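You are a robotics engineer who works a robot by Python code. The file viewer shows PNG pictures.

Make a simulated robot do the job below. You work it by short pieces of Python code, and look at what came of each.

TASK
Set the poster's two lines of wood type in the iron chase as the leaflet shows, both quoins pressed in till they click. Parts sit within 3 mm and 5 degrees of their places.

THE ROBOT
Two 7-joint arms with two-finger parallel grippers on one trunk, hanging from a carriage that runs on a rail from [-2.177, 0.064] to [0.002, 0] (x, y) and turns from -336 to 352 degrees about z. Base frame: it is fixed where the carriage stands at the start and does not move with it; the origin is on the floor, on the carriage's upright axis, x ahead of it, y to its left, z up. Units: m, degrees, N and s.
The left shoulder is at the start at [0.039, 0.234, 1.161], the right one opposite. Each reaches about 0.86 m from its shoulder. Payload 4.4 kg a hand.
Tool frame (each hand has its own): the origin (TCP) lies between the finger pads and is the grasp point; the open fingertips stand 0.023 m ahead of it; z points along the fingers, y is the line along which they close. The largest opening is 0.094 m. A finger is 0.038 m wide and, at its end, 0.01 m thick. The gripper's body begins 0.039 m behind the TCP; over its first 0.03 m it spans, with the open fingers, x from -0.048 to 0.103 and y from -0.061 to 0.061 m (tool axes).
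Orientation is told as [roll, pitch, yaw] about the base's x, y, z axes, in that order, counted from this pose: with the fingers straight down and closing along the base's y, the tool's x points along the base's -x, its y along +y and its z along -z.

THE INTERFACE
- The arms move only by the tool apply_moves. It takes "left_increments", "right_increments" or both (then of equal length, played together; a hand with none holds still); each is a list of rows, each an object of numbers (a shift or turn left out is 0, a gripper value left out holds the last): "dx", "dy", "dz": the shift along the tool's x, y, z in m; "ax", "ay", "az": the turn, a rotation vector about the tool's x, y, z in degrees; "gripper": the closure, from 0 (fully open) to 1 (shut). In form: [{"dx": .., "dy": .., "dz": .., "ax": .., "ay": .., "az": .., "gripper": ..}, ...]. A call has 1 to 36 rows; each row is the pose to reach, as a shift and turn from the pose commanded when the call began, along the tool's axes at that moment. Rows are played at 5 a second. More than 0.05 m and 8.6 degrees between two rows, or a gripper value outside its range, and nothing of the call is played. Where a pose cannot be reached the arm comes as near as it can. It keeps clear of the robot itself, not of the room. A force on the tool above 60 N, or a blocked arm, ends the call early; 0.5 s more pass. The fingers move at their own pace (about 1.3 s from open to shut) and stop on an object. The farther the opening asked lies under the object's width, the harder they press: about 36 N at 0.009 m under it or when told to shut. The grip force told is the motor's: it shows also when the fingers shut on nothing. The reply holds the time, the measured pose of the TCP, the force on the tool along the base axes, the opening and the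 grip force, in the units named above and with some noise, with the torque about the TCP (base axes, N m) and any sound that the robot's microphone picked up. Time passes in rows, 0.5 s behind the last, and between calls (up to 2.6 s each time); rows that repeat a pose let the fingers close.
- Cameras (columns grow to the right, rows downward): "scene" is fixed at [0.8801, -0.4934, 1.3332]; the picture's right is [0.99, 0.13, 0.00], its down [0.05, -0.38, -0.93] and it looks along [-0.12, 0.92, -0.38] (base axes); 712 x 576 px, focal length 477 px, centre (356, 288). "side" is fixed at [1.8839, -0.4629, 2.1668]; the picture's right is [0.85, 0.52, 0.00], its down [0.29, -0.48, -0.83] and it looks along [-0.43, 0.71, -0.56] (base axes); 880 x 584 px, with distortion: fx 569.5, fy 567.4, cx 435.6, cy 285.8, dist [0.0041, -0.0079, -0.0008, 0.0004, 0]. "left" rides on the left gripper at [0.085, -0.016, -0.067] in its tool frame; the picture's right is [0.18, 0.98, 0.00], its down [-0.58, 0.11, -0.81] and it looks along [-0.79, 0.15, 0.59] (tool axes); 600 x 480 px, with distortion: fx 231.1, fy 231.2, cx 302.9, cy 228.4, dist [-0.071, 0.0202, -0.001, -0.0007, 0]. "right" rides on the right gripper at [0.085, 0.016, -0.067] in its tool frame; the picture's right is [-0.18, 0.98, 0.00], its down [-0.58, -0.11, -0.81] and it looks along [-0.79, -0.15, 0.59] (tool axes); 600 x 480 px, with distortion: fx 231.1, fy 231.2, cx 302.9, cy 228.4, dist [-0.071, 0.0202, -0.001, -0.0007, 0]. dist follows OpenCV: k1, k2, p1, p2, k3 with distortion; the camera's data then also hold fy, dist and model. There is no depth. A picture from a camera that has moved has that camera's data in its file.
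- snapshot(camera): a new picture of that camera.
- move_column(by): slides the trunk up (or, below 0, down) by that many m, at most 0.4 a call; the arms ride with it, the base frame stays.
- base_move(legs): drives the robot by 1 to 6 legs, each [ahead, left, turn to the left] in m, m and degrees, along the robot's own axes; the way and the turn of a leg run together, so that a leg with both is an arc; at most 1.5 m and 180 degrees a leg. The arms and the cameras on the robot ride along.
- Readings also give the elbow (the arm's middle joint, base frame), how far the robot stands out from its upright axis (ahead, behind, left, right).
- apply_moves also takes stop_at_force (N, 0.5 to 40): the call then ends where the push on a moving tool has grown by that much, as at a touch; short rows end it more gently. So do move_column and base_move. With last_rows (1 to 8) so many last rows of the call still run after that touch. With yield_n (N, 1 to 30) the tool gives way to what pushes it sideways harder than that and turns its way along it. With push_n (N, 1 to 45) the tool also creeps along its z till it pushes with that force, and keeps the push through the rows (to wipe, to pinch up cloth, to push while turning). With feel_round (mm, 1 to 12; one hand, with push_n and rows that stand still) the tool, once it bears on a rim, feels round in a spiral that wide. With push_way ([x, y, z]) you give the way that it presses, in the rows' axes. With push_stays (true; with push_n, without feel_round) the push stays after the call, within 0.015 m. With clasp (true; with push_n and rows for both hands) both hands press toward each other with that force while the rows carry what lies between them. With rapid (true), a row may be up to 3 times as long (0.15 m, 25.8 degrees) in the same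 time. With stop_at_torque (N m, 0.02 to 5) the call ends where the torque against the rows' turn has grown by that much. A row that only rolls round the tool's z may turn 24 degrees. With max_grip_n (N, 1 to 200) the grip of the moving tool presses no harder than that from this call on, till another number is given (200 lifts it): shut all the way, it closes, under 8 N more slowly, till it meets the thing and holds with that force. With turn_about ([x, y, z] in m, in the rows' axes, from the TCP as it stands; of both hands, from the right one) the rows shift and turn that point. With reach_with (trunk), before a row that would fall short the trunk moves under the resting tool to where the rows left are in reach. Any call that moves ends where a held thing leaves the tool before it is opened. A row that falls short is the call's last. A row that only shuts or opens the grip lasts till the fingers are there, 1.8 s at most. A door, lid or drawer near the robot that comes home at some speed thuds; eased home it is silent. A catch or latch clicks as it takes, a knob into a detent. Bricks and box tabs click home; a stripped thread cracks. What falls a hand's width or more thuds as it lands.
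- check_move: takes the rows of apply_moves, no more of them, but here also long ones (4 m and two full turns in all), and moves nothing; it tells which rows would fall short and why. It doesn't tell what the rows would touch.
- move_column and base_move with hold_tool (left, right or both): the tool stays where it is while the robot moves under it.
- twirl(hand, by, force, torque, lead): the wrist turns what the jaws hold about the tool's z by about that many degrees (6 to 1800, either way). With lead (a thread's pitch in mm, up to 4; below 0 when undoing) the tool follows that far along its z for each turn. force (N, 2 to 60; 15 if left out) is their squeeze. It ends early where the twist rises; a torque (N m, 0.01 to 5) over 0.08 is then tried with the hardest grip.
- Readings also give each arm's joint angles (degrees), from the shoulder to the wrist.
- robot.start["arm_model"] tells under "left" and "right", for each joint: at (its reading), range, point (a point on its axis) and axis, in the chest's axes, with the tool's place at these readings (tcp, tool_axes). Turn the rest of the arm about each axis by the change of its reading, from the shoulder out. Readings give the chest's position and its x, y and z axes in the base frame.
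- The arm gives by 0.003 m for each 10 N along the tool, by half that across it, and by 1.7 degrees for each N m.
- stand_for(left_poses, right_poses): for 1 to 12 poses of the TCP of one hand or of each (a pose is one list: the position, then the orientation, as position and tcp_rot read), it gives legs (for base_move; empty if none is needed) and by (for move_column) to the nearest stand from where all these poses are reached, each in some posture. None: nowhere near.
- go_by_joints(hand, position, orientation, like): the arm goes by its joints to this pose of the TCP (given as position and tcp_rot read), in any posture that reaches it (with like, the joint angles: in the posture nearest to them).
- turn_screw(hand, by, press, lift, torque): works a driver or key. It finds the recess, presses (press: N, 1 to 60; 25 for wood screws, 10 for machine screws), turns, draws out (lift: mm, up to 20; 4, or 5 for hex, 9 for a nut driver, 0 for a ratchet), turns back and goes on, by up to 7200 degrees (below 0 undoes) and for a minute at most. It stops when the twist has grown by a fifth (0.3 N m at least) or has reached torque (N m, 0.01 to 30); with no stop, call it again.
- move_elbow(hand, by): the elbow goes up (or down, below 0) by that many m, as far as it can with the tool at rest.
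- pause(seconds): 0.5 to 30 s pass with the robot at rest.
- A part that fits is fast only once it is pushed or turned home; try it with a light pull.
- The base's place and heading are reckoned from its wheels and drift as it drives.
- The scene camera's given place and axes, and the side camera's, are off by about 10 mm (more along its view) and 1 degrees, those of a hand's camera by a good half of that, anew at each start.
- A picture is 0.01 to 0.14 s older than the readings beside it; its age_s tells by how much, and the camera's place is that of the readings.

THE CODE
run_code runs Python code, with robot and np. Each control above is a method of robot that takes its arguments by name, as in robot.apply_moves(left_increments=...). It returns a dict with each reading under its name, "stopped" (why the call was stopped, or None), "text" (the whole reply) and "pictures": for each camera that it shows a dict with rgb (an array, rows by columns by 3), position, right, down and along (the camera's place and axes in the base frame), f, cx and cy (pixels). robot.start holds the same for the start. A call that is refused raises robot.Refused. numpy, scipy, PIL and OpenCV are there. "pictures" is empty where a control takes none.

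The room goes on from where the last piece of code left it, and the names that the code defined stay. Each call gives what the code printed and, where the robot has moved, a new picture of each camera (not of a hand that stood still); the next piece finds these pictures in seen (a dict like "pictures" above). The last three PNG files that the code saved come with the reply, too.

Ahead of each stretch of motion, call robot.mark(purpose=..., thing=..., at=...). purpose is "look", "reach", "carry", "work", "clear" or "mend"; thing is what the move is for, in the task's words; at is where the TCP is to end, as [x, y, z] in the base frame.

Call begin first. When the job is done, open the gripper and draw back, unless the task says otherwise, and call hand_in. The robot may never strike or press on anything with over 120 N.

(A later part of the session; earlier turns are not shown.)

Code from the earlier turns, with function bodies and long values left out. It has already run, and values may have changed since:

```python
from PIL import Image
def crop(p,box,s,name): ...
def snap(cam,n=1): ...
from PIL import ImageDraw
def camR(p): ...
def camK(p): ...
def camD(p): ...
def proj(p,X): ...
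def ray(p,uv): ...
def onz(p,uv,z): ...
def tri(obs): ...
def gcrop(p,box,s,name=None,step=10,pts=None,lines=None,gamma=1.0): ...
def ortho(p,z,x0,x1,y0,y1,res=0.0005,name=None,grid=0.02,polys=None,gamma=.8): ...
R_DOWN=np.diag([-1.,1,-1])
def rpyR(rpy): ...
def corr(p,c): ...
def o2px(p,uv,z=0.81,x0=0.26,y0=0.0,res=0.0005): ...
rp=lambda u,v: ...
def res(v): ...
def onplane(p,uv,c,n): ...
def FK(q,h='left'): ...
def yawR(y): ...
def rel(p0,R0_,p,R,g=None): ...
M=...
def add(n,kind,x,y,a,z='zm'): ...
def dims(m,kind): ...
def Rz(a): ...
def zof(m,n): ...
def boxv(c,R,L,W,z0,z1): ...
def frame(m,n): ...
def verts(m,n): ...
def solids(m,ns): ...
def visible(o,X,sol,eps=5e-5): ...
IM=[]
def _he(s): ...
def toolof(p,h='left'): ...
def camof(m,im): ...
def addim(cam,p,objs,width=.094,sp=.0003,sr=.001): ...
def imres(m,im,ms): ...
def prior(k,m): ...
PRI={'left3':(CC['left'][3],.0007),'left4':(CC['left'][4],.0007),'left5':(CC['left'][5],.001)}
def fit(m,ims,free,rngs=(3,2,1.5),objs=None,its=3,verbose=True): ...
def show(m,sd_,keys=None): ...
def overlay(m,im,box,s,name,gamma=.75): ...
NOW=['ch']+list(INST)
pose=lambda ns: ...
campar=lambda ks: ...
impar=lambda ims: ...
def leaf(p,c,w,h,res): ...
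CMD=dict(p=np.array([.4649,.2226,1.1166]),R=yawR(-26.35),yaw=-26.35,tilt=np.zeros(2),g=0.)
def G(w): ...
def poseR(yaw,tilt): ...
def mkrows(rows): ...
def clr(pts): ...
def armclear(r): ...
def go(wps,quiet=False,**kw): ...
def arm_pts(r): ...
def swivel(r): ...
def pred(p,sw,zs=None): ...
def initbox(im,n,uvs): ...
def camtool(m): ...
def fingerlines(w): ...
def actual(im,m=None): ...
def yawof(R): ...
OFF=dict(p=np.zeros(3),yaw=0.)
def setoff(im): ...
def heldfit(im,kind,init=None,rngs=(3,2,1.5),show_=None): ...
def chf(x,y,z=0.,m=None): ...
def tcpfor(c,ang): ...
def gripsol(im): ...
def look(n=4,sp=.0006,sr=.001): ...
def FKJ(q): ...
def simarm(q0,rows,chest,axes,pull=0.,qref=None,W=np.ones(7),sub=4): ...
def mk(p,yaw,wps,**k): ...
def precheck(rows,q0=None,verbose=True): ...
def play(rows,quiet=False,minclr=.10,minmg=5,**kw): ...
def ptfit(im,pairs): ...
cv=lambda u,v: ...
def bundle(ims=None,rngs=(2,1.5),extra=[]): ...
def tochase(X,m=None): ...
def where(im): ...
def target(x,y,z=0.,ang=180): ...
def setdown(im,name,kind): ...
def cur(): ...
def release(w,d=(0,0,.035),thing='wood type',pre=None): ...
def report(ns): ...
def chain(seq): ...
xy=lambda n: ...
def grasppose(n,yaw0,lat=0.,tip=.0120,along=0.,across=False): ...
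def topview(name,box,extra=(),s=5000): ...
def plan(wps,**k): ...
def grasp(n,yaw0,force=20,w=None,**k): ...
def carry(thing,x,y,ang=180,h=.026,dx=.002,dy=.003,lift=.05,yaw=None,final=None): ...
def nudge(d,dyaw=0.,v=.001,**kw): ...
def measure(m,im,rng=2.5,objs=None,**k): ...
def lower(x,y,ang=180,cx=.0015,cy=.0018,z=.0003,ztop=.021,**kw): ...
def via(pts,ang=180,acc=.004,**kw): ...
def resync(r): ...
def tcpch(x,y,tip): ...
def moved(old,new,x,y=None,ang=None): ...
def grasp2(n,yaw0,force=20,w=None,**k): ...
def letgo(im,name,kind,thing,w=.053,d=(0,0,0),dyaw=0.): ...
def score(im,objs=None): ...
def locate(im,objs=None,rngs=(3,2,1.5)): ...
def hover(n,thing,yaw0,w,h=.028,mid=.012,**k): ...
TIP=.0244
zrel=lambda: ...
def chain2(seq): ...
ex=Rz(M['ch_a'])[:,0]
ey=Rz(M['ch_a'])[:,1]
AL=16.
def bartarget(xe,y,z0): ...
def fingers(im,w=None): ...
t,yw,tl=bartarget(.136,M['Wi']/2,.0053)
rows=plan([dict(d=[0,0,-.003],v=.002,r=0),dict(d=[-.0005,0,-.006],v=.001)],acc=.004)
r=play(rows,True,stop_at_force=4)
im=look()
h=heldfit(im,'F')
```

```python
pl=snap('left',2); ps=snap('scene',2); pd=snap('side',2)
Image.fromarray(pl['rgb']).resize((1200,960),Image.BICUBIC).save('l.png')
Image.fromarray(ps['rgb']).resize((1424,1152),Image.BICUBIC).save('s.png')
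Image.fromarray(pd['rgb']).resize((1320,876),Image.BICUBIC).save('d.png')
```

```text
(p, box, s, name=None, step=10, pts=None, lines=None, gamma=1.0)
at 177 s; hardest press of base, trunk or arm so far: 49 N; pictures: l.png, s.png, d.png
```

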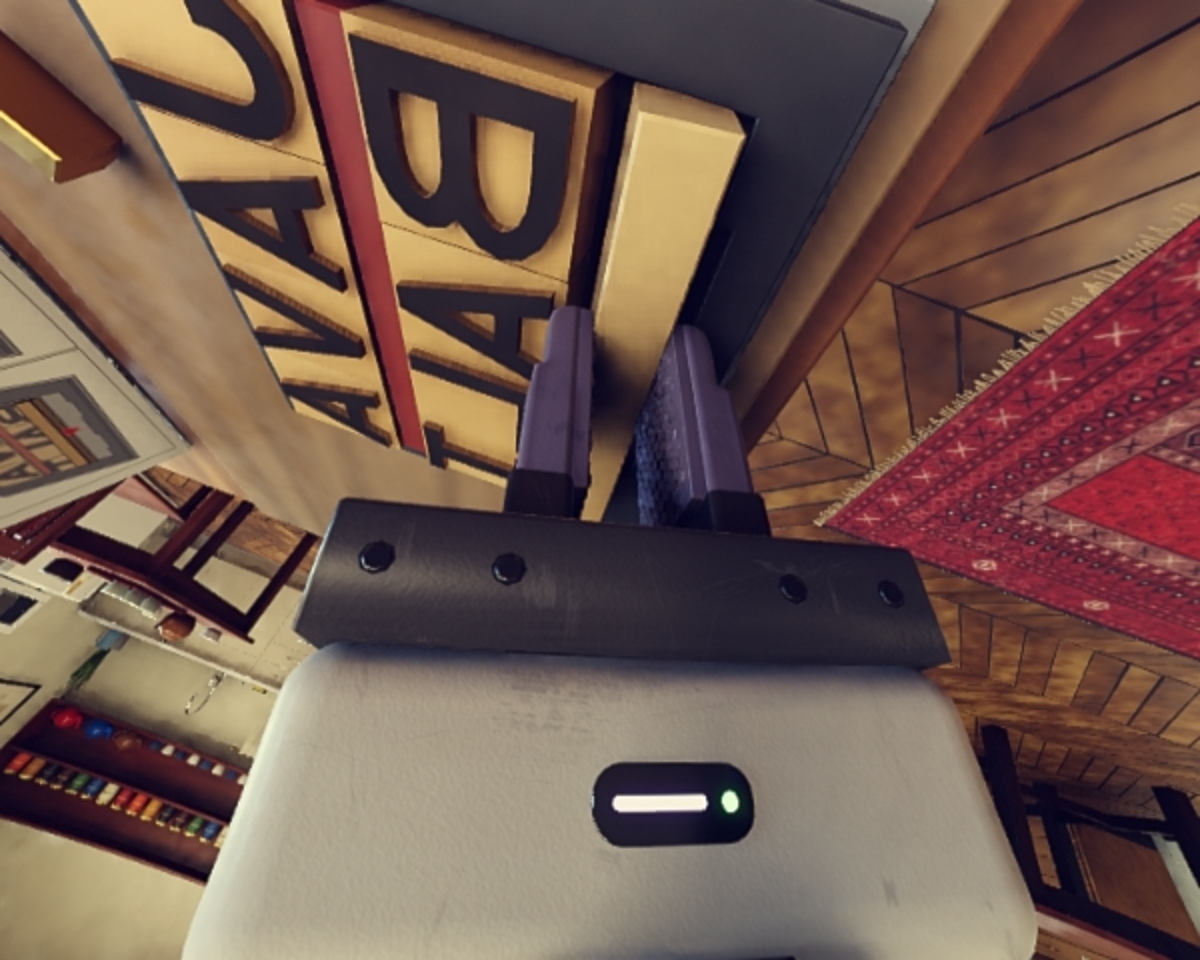

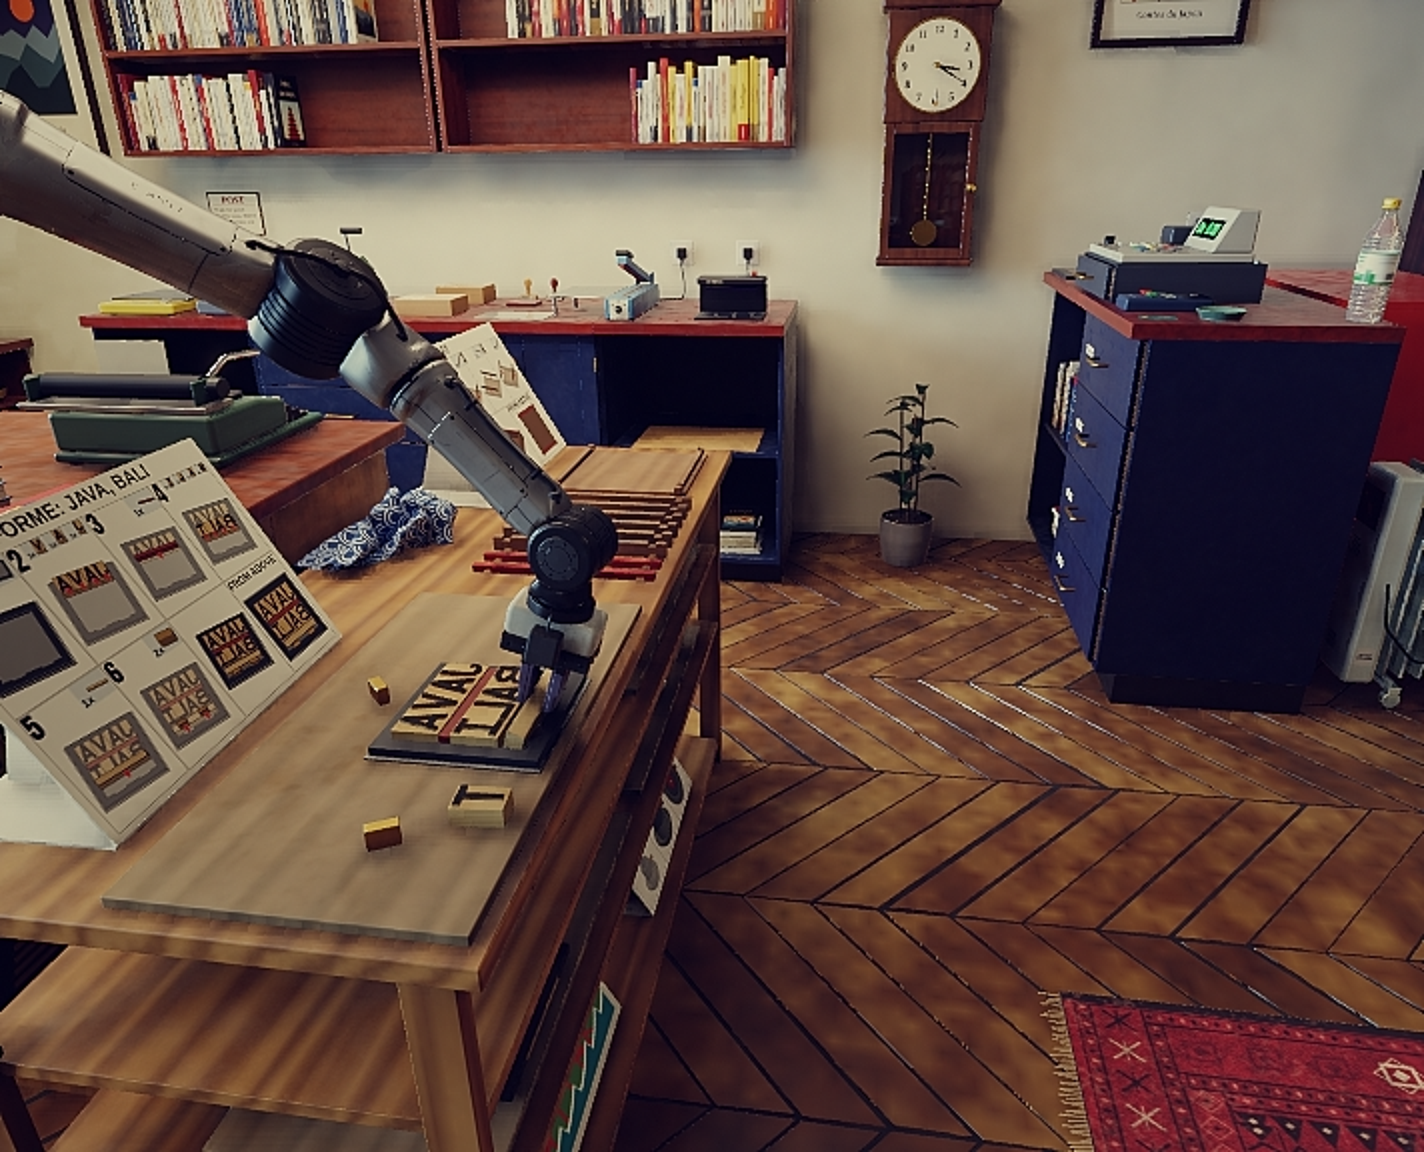

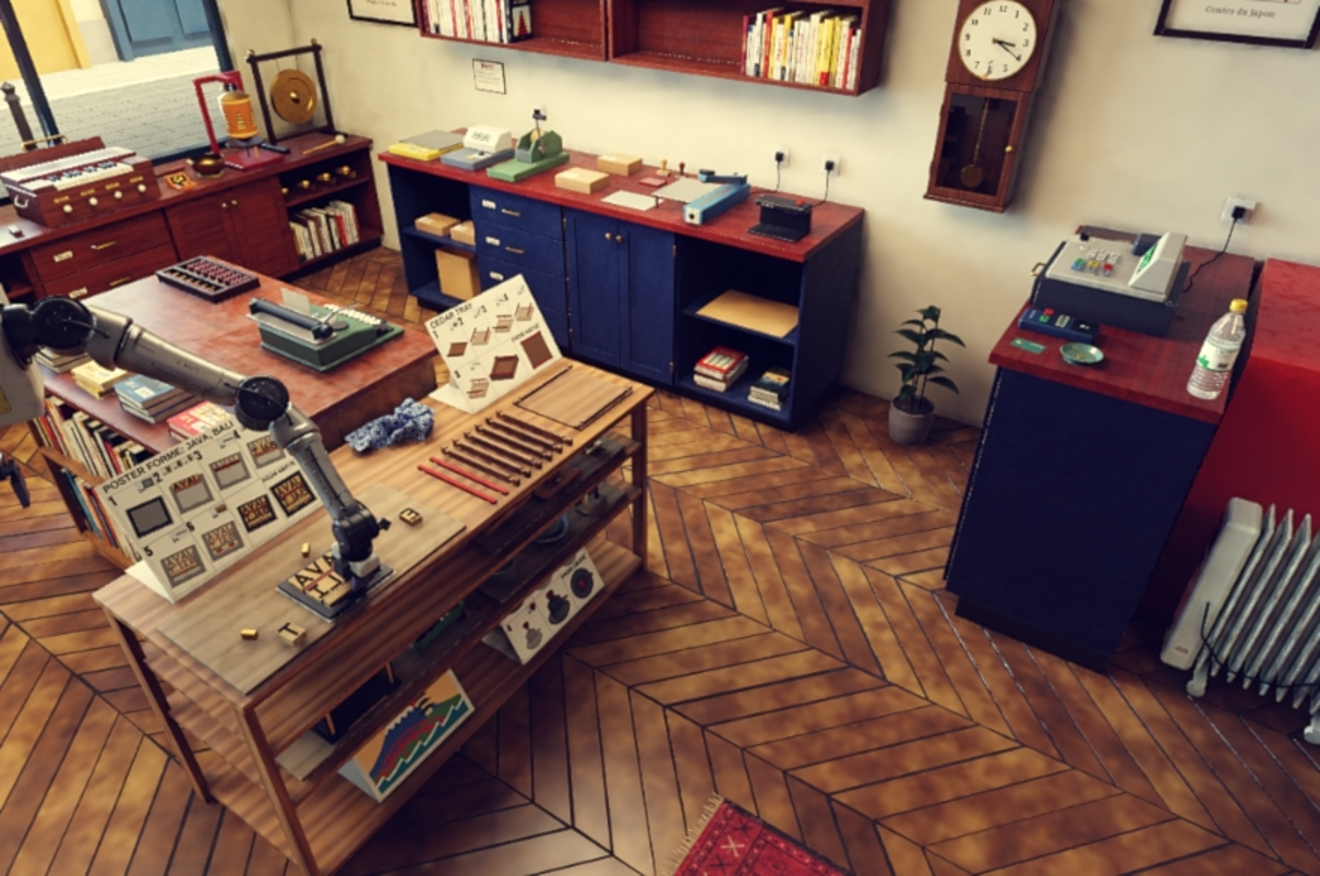

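```python
im=IM[-1]
setdown(im,'f','F')
s_=cur(); s_[6]=G(.038)
r=play(np.array([s_]),True)
im=look(); locate(im,[n for n in NOW if n!='f'])
s=fit(M,[im],pose(['f'])+impar([im]),rngs=(6,4,3,2,1.5)); report(['f','b','a3']); setoff(im); fingers(im)
overlay(M,im,(60,0,600,270),2.9,'a.png',gamma=.6)
ps=snap('scene',4); gcrop(ps,(170,290,330,400),8,'s.png',step=1000)
```

```text
n 1 stop None cmd [  0.5883   0.3706   0.8353 -91.6338] cam-cmd [-0.6  1.1  1.3] [-0.13 -0.2   0.14] read-cmd [-0.6  1.1  1.3] F [-0.5, -0.7, -0.7] T [0.01, 0.0, -0.01] w 0.038 0.1 ["left joints allow a turn about the tool's z of: [90.0, -250.0]", 'hardest press of base, trunk or arm so far: 49 N']
   score 591 [ 0.8 -0.8  0.3] off [0.59 2.11 0.34] [-0.07 -0.    0.32]
[(1088, 0.2)]
   f c [126.73  73.52] ang 89.45 x [116.51 136.94] y [  1.42 145.62]
   b c [ 87.42 124.54] ang 180.11 x [ 62.27 112.57] y [104.4  144.67]
   a3 c [87.66 85.32] ang 179.89 x [ 62.51 112.8 ] y [ 66.17 104.46]
off [0.62 2.03 0.51] [-0.09 -0.05  0.33]
   fingers [[101.9, 81.8, 26.8], [111.5, 81.8, 24.0], [148.1, 82.1, 13.6], [157.7, 82.2, 10.8]]
at 178 s; hardest press of base, trunk or arm so far: 49 N; pictures: scene, left, side, a.png, s.png
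```

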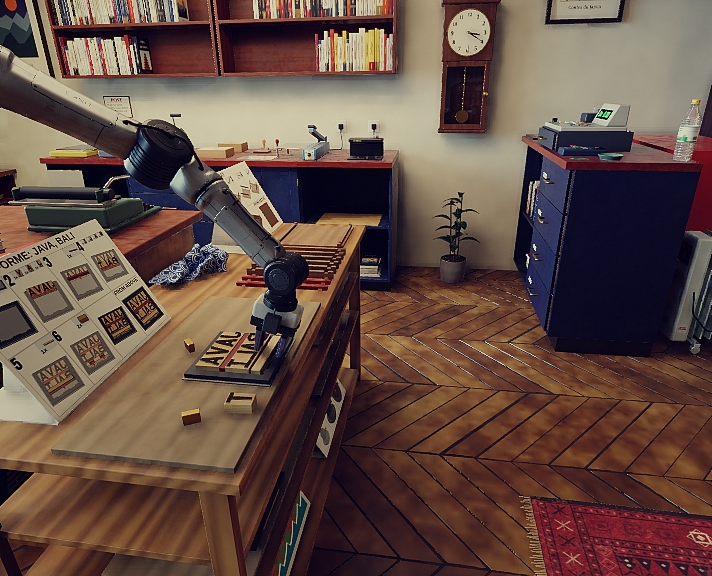

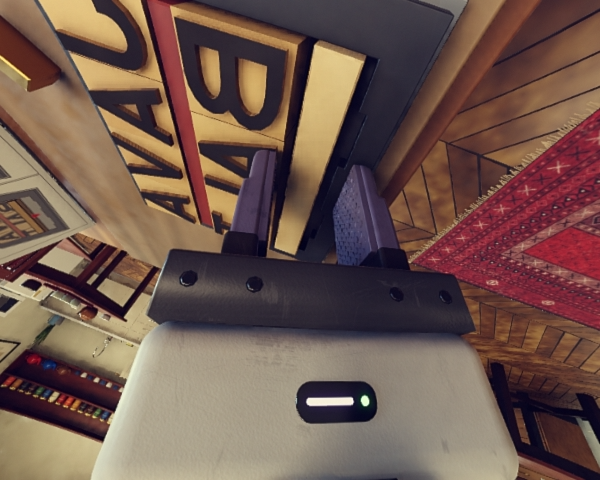

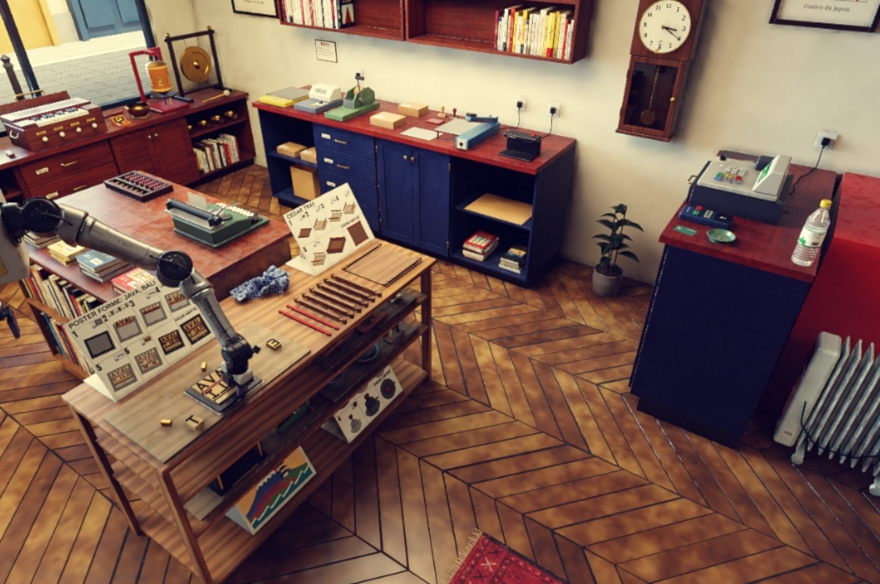

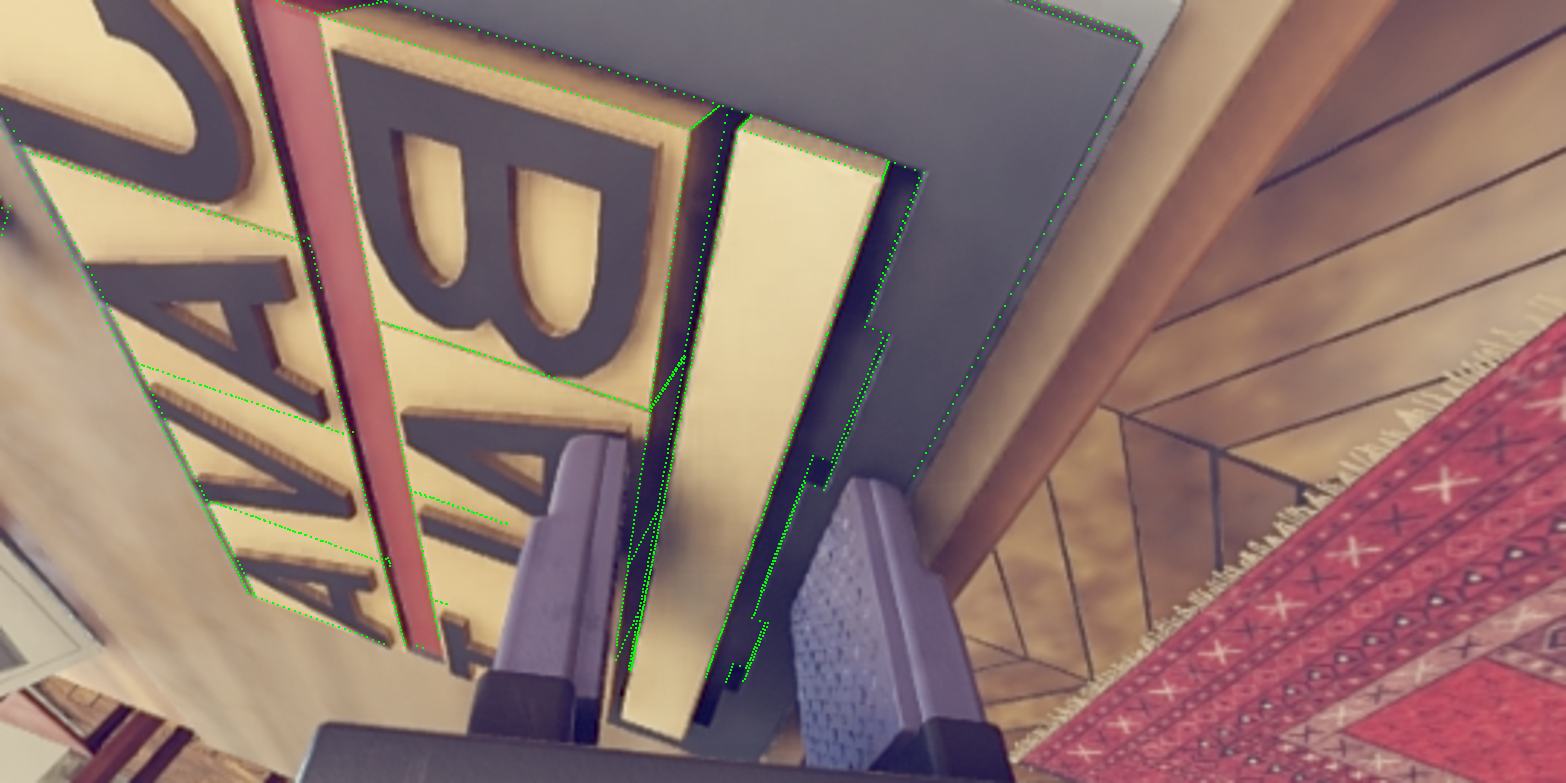

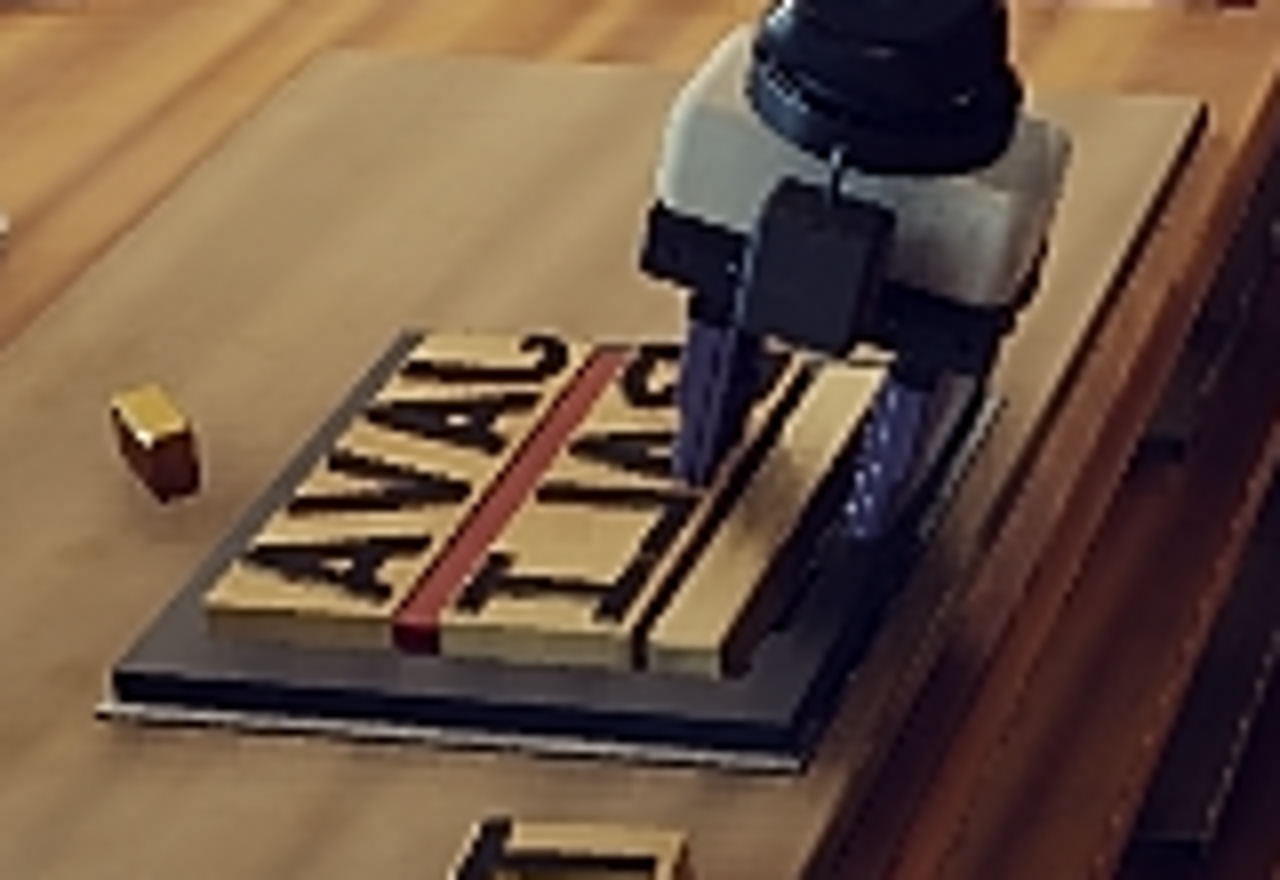

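```python
print(ex,ey)
end=CMD['p']-ex*.0175
robot.mark(purpose='work',thing='wood bar',at=(end+OFF['p']).round(4).tolist())
rows=plan([dict(p=CMD['p']-ex*.010,v=.005,r=.0005),dict(p=CMD['p']-ex*.0145,v=.002,r=.0005),dict(p=end,v=.001)],acc=.004)
print(rows[:,:3].round(4))
r=play(rows,True,stop_at_force=4)
if r['stopped']: resync(r)
moved('f','f2',.1221,ang=90)
im=look(); locate(im,[n for n in NOW if n!='f2'])
s=fit(M,[im],pose(['f2'])+impar([im]),rngs=(4,3,2,1.5)); report(['f2','b','a3']); setoff(im); fingers(im)
overlay(M,im,(60,0,600,270),2.9,'a.png',gamma=.6)
ps=snap('scene',4); gcrop(ps,(170,290,330,400),8,'s.png',step=1000)
```

```text
[ 0.99954218 -0.03025622  0.        ] [0.03025622 0.99954218 0.        ]
[[0.5863 0.3707 0.8353]
 [0.5816 0.3708 0.8353]
 [0.5786 0.3709 0.8353]
 [0.5766 0.371  0.8353]
 [0.5747 0.371  0.8353]
 [0.5736 0.3711 0.8353]
 [0.5726 0.3711 0.8353]
 [0.5716 0.3711 0.8353]
 [0.5708 0.3711 0.8353]]
n 9 stop None cmd [  0.5708   0.3711   0.8353 -91.6338] cam-cmd [2.3 0.8 0.2] [-0.03 -0.2   0.14] read-cmd [2.3 0.8 0.2] F [0.2, -0.3, 0.2] T [-0.02, 0.03, -0.01] w 0.038 0.0 ["left joints allow a turn about the tool's z of: [90.0, -250.0]", 'hardest press of base, trunk or arm so far: 49 N']
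   score 626 [ 0.  -0.4  0.4] off [1.36 1.55 0.92] [-0.05 -0.05  0.18]
[(1027, 0.24)]
   f2 c [121.95  73.2 ] ang 90.10 x [112.31 131.6 ] y [  1.17 145.22]
   b c [ 87.42 124.54] ang 180.11 x [ 62.27 112.57] y [104.4  144.67]
   a3 c [87.66 85.32] ang 179.89 x [ 62.51 112.8 ] y [ 66.17 104.46]
off [1.41 1.69 0.95] [-0.06 -0.04  0.23]
   fingers [[85.2, 81.5, 27.2], [94.8, 81.6, 24.5], [131.4, 81.8, 14.0], [141.0, 81.8, 11.3]]
at 180 s; hardest press of base, trunk or arm so far: 49 N; pictures: scene, left, side, a.png, s.png
```

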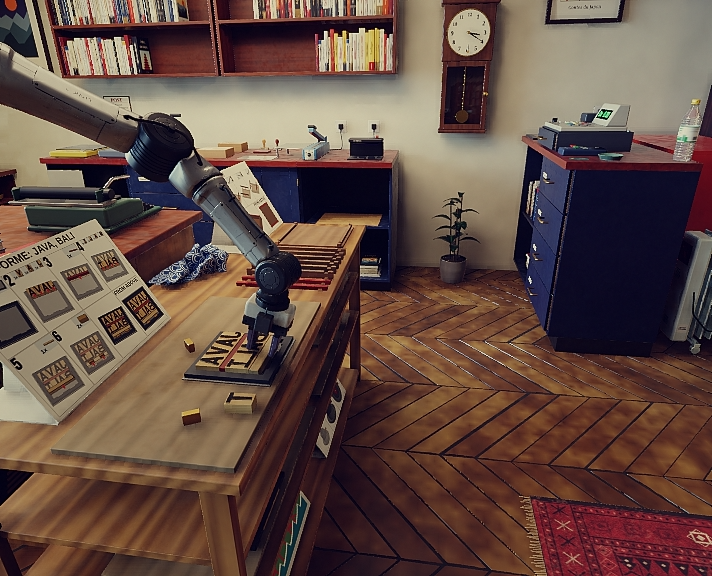

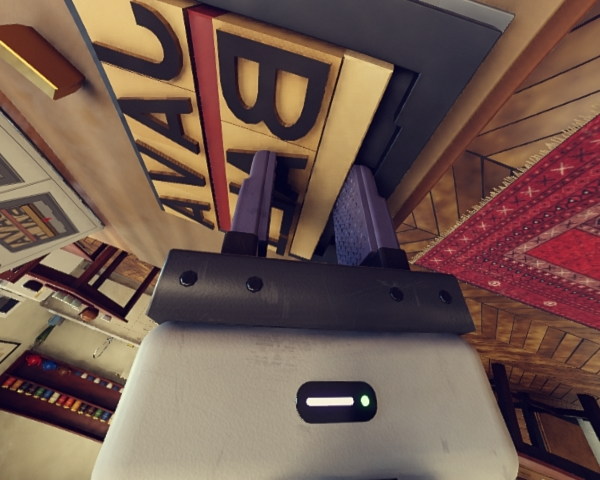

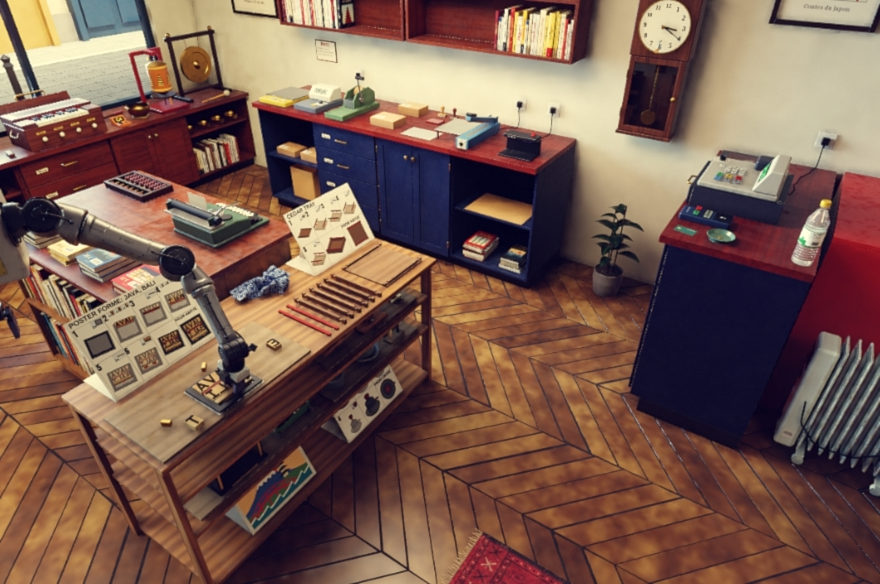

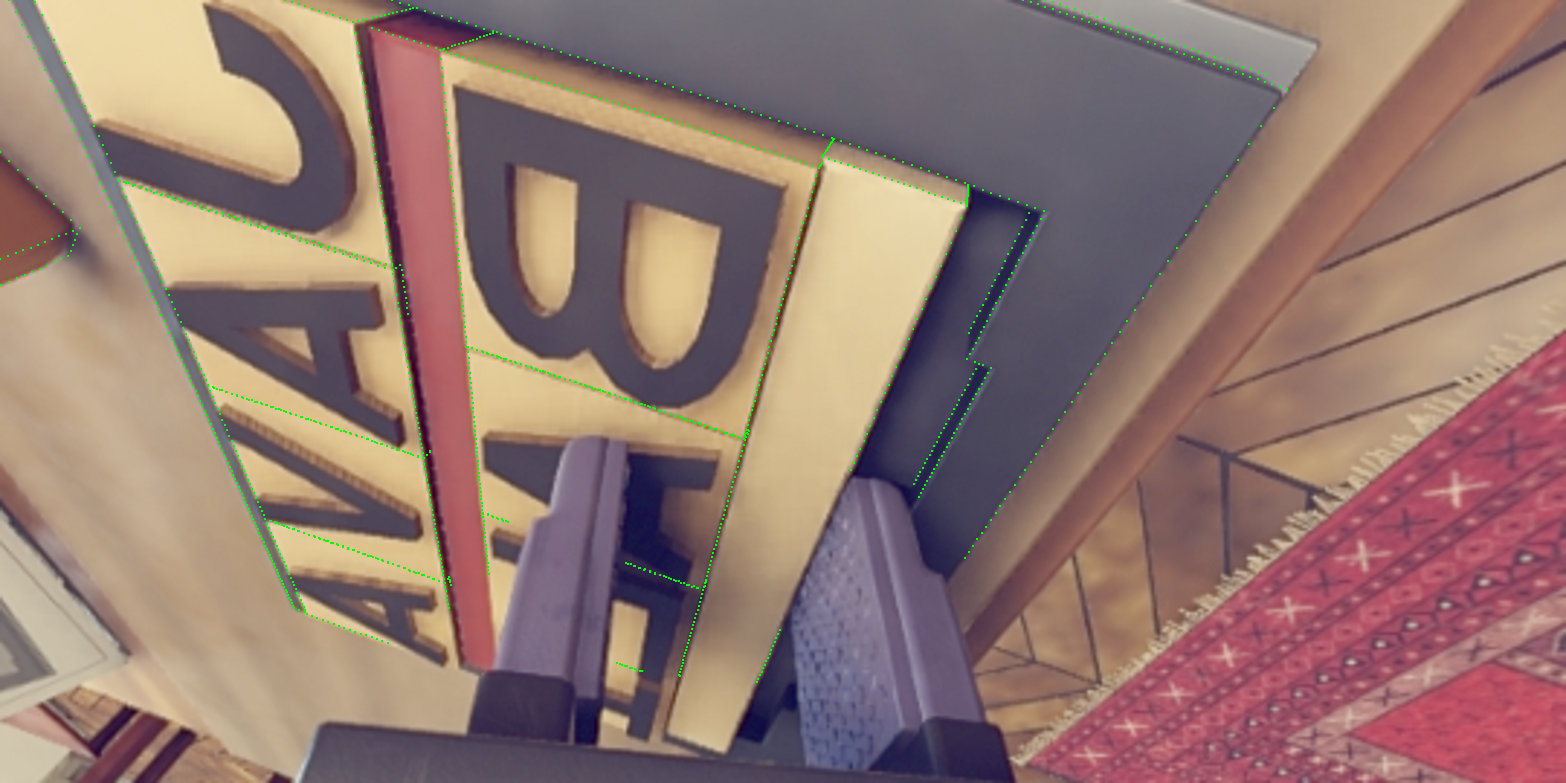

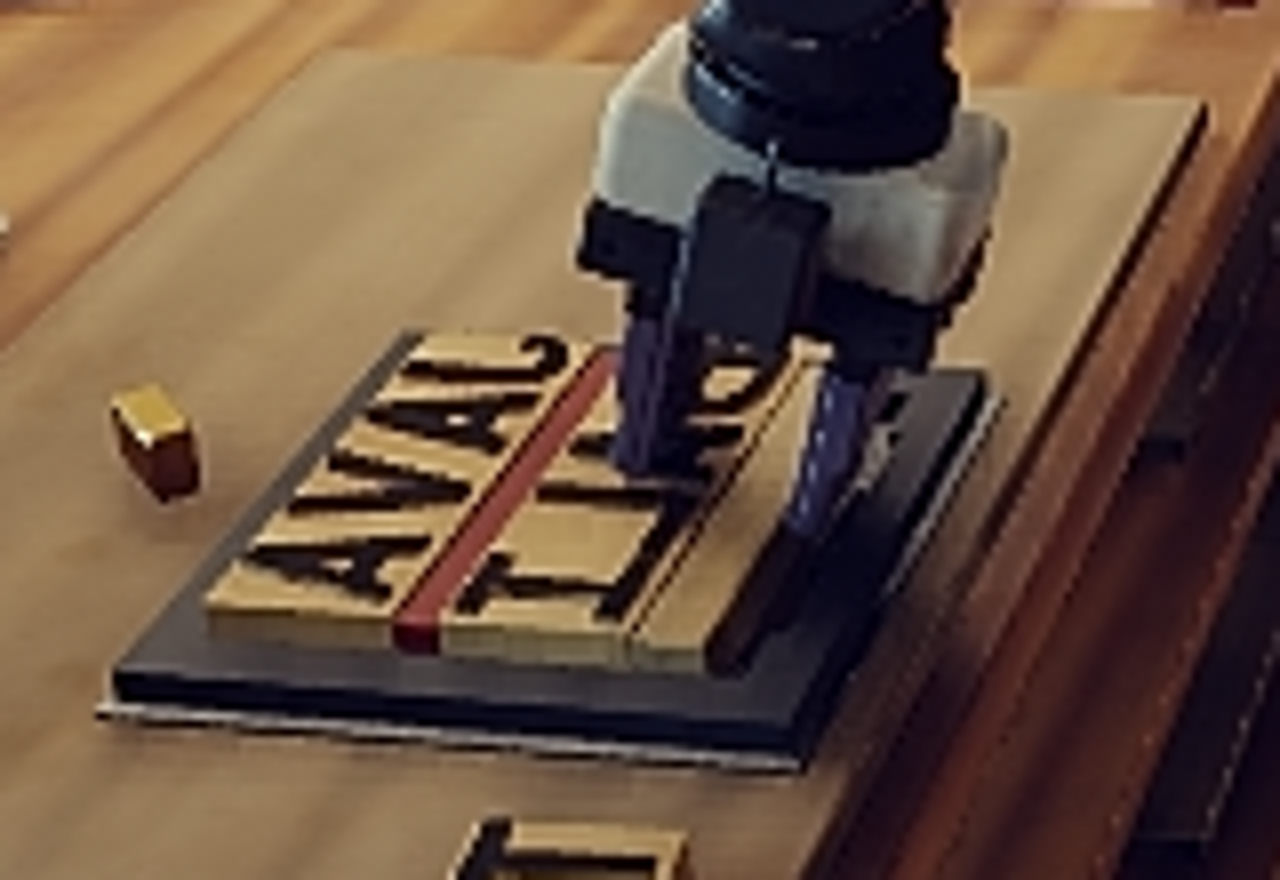

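```python
def best_views(n,k=6):
    out=[]
    for i in IM:
        if i['cam']!='left' or n not in i['objs']: continue
        cam=camof(M,i); V=verts(M,n); 
        if ((V-cam['position'])@cam['along']).min()<.02: continue
        cz=(V-cam['position'])@cam['along']/np.linalg.norm(V-cam['position'],axis=1)
        if cz.min()<.45: continue
        uv=proj(cam,V)
        if uv[:,0].min()<0 or uv[:,0].max()>599 or uv[:,1].min()<0 or uv[:,1].max()>250: continue
        vis=visible(cam['position'],V,solids(M,[o for o in i['objs'] if o!=n])+gripsol(i))
        if vis.sum()<8: continue
        out.append((np.ptp(uv[:,0])*np.ptp(uv[:,1]),i['id'],uv))
    out.sort(key=lambda a:-a[0]); return out
for n in ['Q1','Q2']:
    bv=best_views(n); print(n,[(int(a),b) for a,b,c in bv[:30]])
    sel=[];
    for a,b,c in bv:
        pos=camof(M,IM[b])['position']
        if all(np.linalg.norm(pos-q[2])>.03 for q in sel): sel.append((b,c,pos))
        if len(sel)==8: break
    W_=Image.new('RGB',(1600,800))
    for k,(b,uv,pos) in enumerate(sel):
        c=uv.mean(0); h=int(max(np.ptp(uv[:,0]),np.ptp(uv[:,1]))*.65)+3
        box=(int(c[0])-h,int(c[1])-h,int(c[0])+h,int(c[1])+h)
        I=gcrop(IM[b]['p'],box,400/(2*h),None,step=10000,gamma=.6,pts=uv)
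        W_.paste(I,((k%4)*400,(k//4)*400)); print(b,(pos-frame(M,n)[0]).round(3))
    W_.save(n+'.png')
ps=snap('scene',8); gcrop(ps,(20,270,180,410),9,'s.png',step=1000)
```

```text
Q1 [(9475, 21), (9223, 20), (6618, 19), (6158, 22), (5334, 27), (5286, 26), (4761, 65), (4024, 25), (3959, 28), (3766, 64), (3607, 66), (1798, 59), (1567, 58), (1356, 60), (1067, 52), (991, 54), (548, 2), (462, 4), (396, 9)]
21 [0.069 0.059 0.112]
22 [0.068 0.059 0.147]
27 [0.07  0.093 0.11 ]
65 [0.132 0.118 0.118]
28 [0.069 0.091 0.146]
66 [0.132 0.118 0.15 ]
59 [ 0.166 -0.096  0.117]
60 [ 0.164 -0.098  0.152]
Q2 [(5715, 45), (5702, 44), (4321, 43), (3857, 63), (3077, 61), (562, 2), (542, 5), (477, 4)]
45 [0.044 0.021 0.11 ]
63 [-0.069 -0.08   0.111]
2 [-0.277  0.237  0.348]
5 [-0.129  0.095  0.398]
4 [-0.277  0.238  0.398]
at 180 s; hardest press of base, trunk or arm so far: 49 N; pictures: Q1.png, Q2.png, s.png
```

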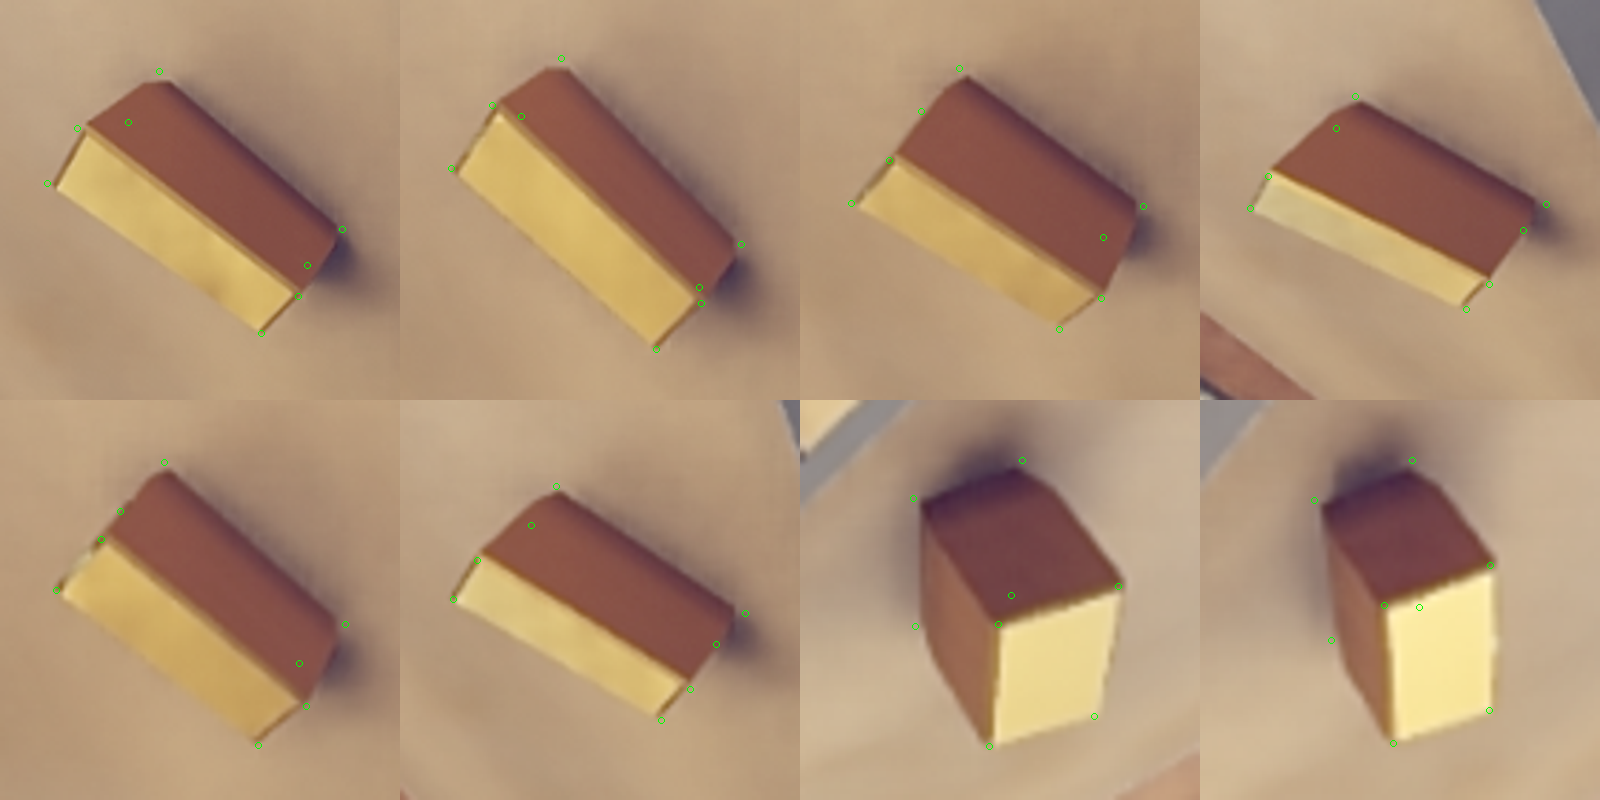

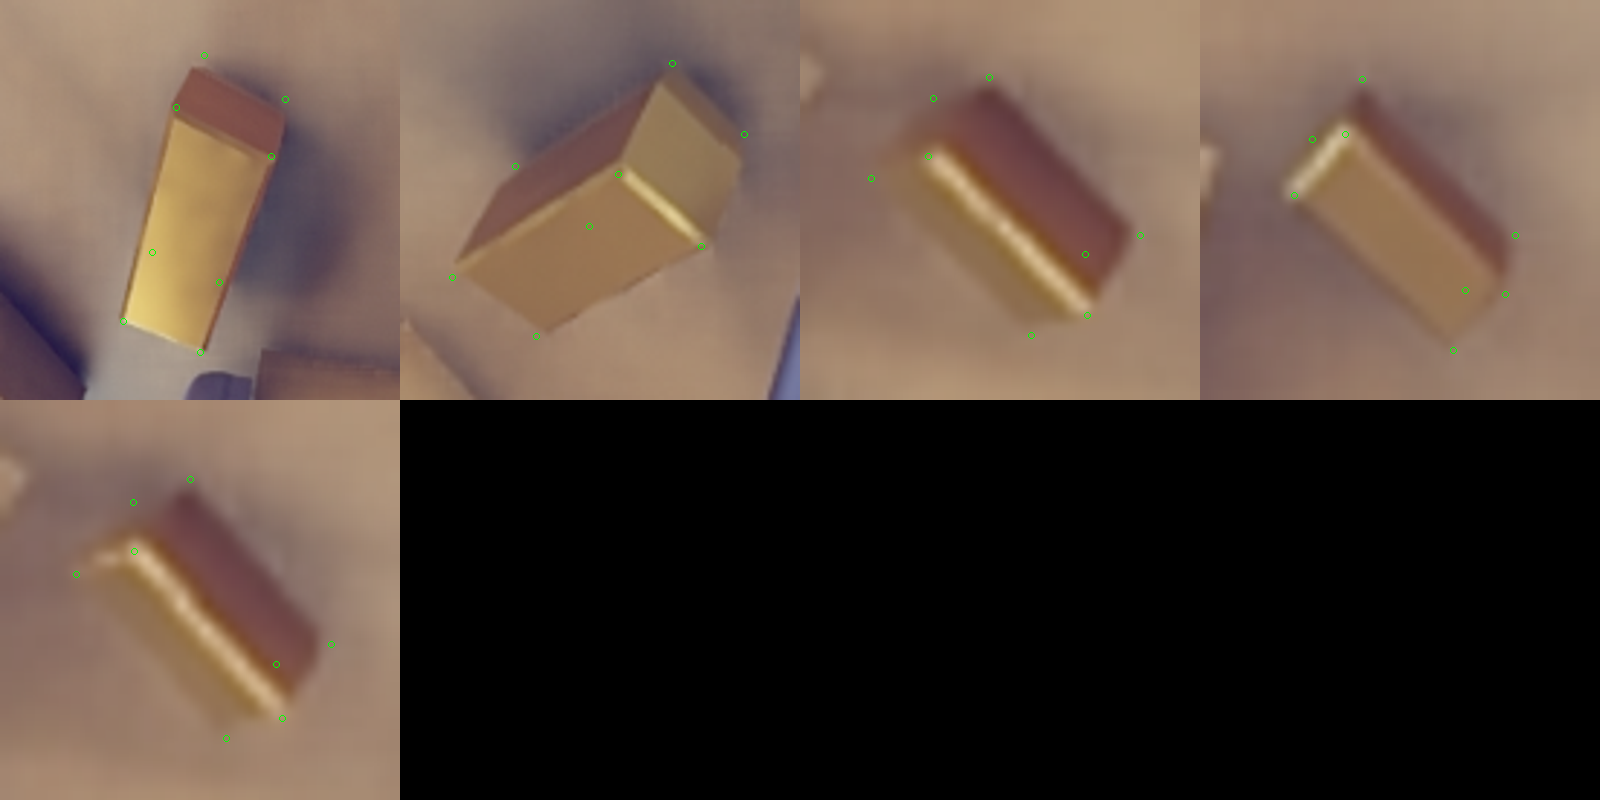

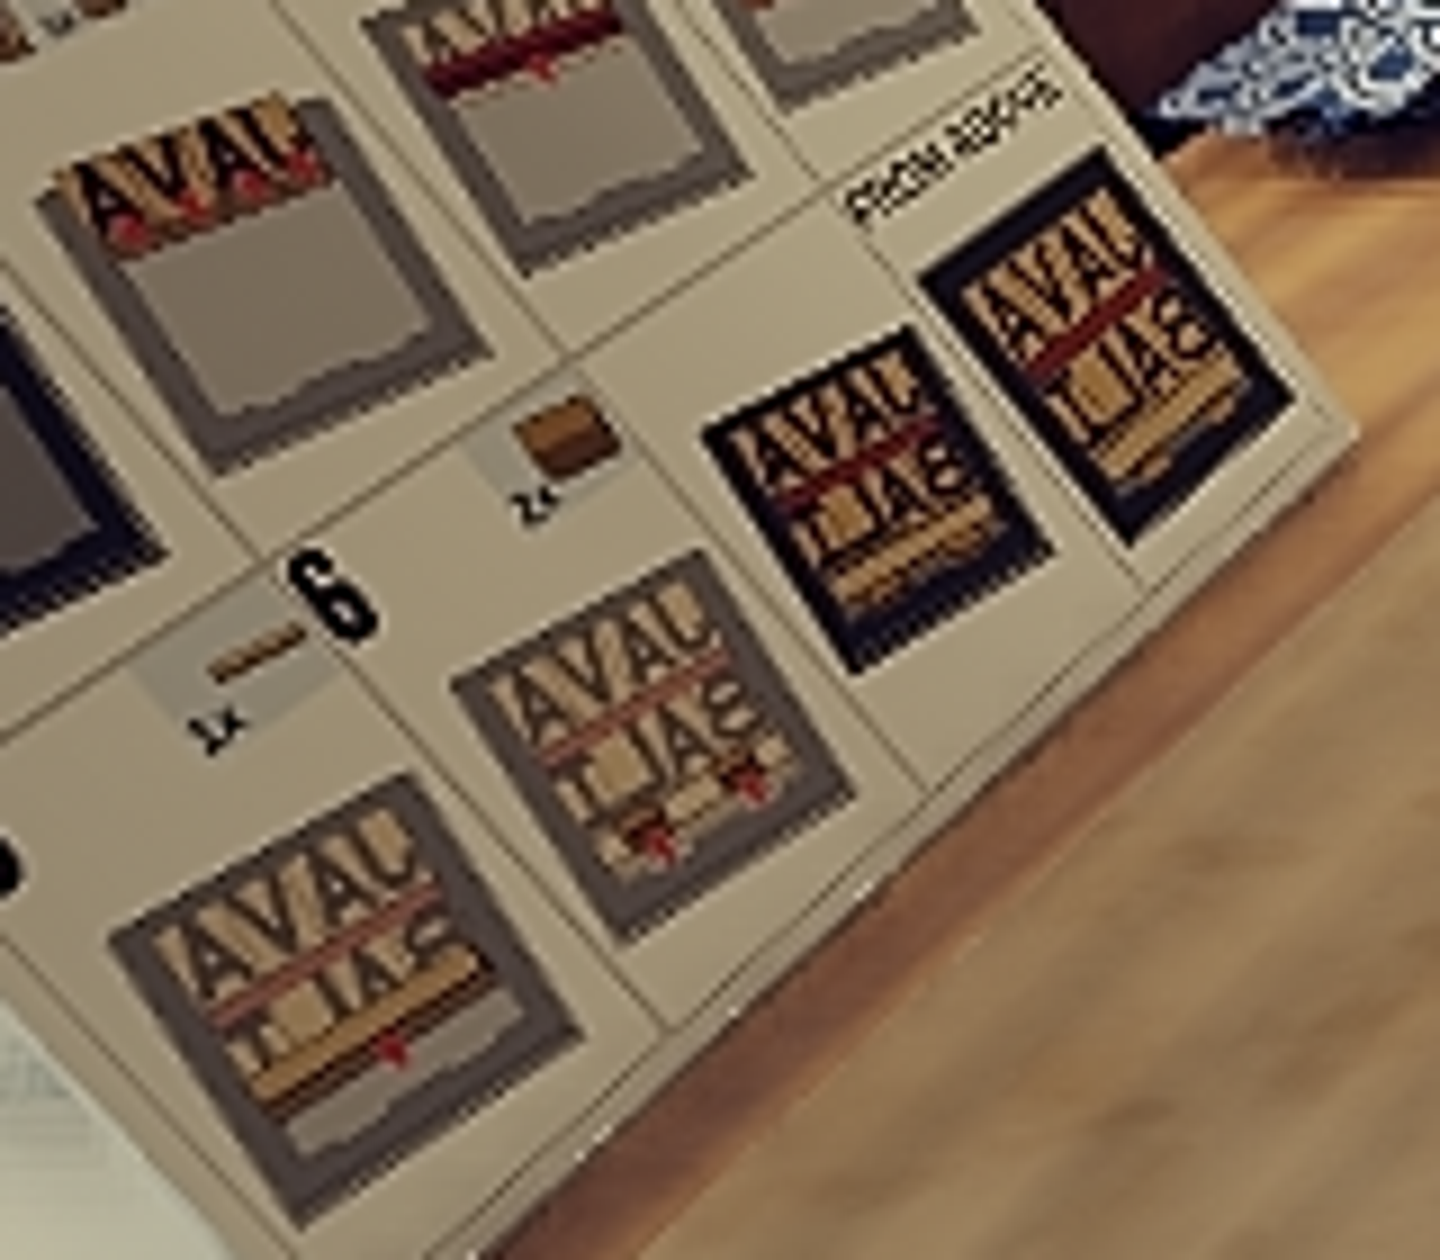

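```python
cand=[(i['id'],round(i['width'],3)) for i in IM if i['cam']=='left']; print(cand)
from scipy.ndimage import map_coordinates
W_=Image.new('RGB',(1500,700))
for k,iid in enumerate([2,45,len(IM)-1]):
    i=IM[iid]; t,R=actual(i); cam=camof(M,i); w=i['width']/2
    xs=np.arange(-.025,.025,.0001); zs=np.arange(-.035,.035,.0001); X,Z=np.meshgrid(xs,zs)
    sg=-1 if k==0 else 1
    sg=1
    P_=t+np.stack([X.ravel(),np.full(X.size,sg*w),Z.ravel()],1)@R.T; uv=proj(cam,P_)
    a=np.stack([map_coordinates(i['p']['rgb'][...,c].astype(float),[uv[:,1],uv[:,0]],order=3) for c in range(3)],1).reshape(*X.shape,3)
    I=Image.fromarray((255*(np.clip(a,0,255)/255)**.55).astype(np.uint8)); d=ImageDraw.Draw(I)
    for x in range(-20,21,5):
        for z in range(-30,31,5): d.ellipse([(x+25)*10-1,(z+35)*10-1,(x+25)*10+1,(z+35)*10+1],fill=(0,255,0) if x or z else (255,0,0))
    W_.paste(I,(k*500,0))
W_.save('pad.png')
```

```text
[(2, 0.094), (4, 0.094), (5, 0.094), (6, 0.08), (7, 0.073), (8, 0.049), (9, 0.049), (10, 0.049), (11, 0.049), (12, 0.049), (13, 0.049), (14, 0.062), (15, 0.065), (18, 0.049), (19, 0.049), (20, 0.049), (21, 0.049), (22, 0.064), (23, 0.064), (24, 0.049), (25, 0.049), (26, 0.049), (27, 0.049), (28, 0.064), (29, 0.064), (30, 0.049), (31, 0.049), (32, 0.049), (33, 0.049), (34, 0.06), (35, 0.03), (36, 0.011), (37, 0.011), (38, 0.011), (39, 0.011), (40, 0.018), (41, 0.018), (42, 0.018), (43, 0.062), (44, 0.062), (45, 0.049), (46, 0.049), (47, 0.049), (48, 0.053), (49, 0.062), (50, 0.062), (51, 0.049), (52, 0.049), (53, 0.049), (54, 0.054), (55, 0.062), (56, 0.062), (57, 0.049), (58, 0.049), (59, 0.049), (60, 0.053), (61, 0.062), (62, 0.062), (63, 0.049), (64, 0.049), (65, 0.049), (66, 0.053), (67, 0.034), (68, 0.034), (69, 0.018), (70, 0.018), (71, 0.018), (72, 0.038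), (73, 0.038)]
at 180 s; hardest press of base, trunk or arm so far: 49 N; pictures: pad.png
```

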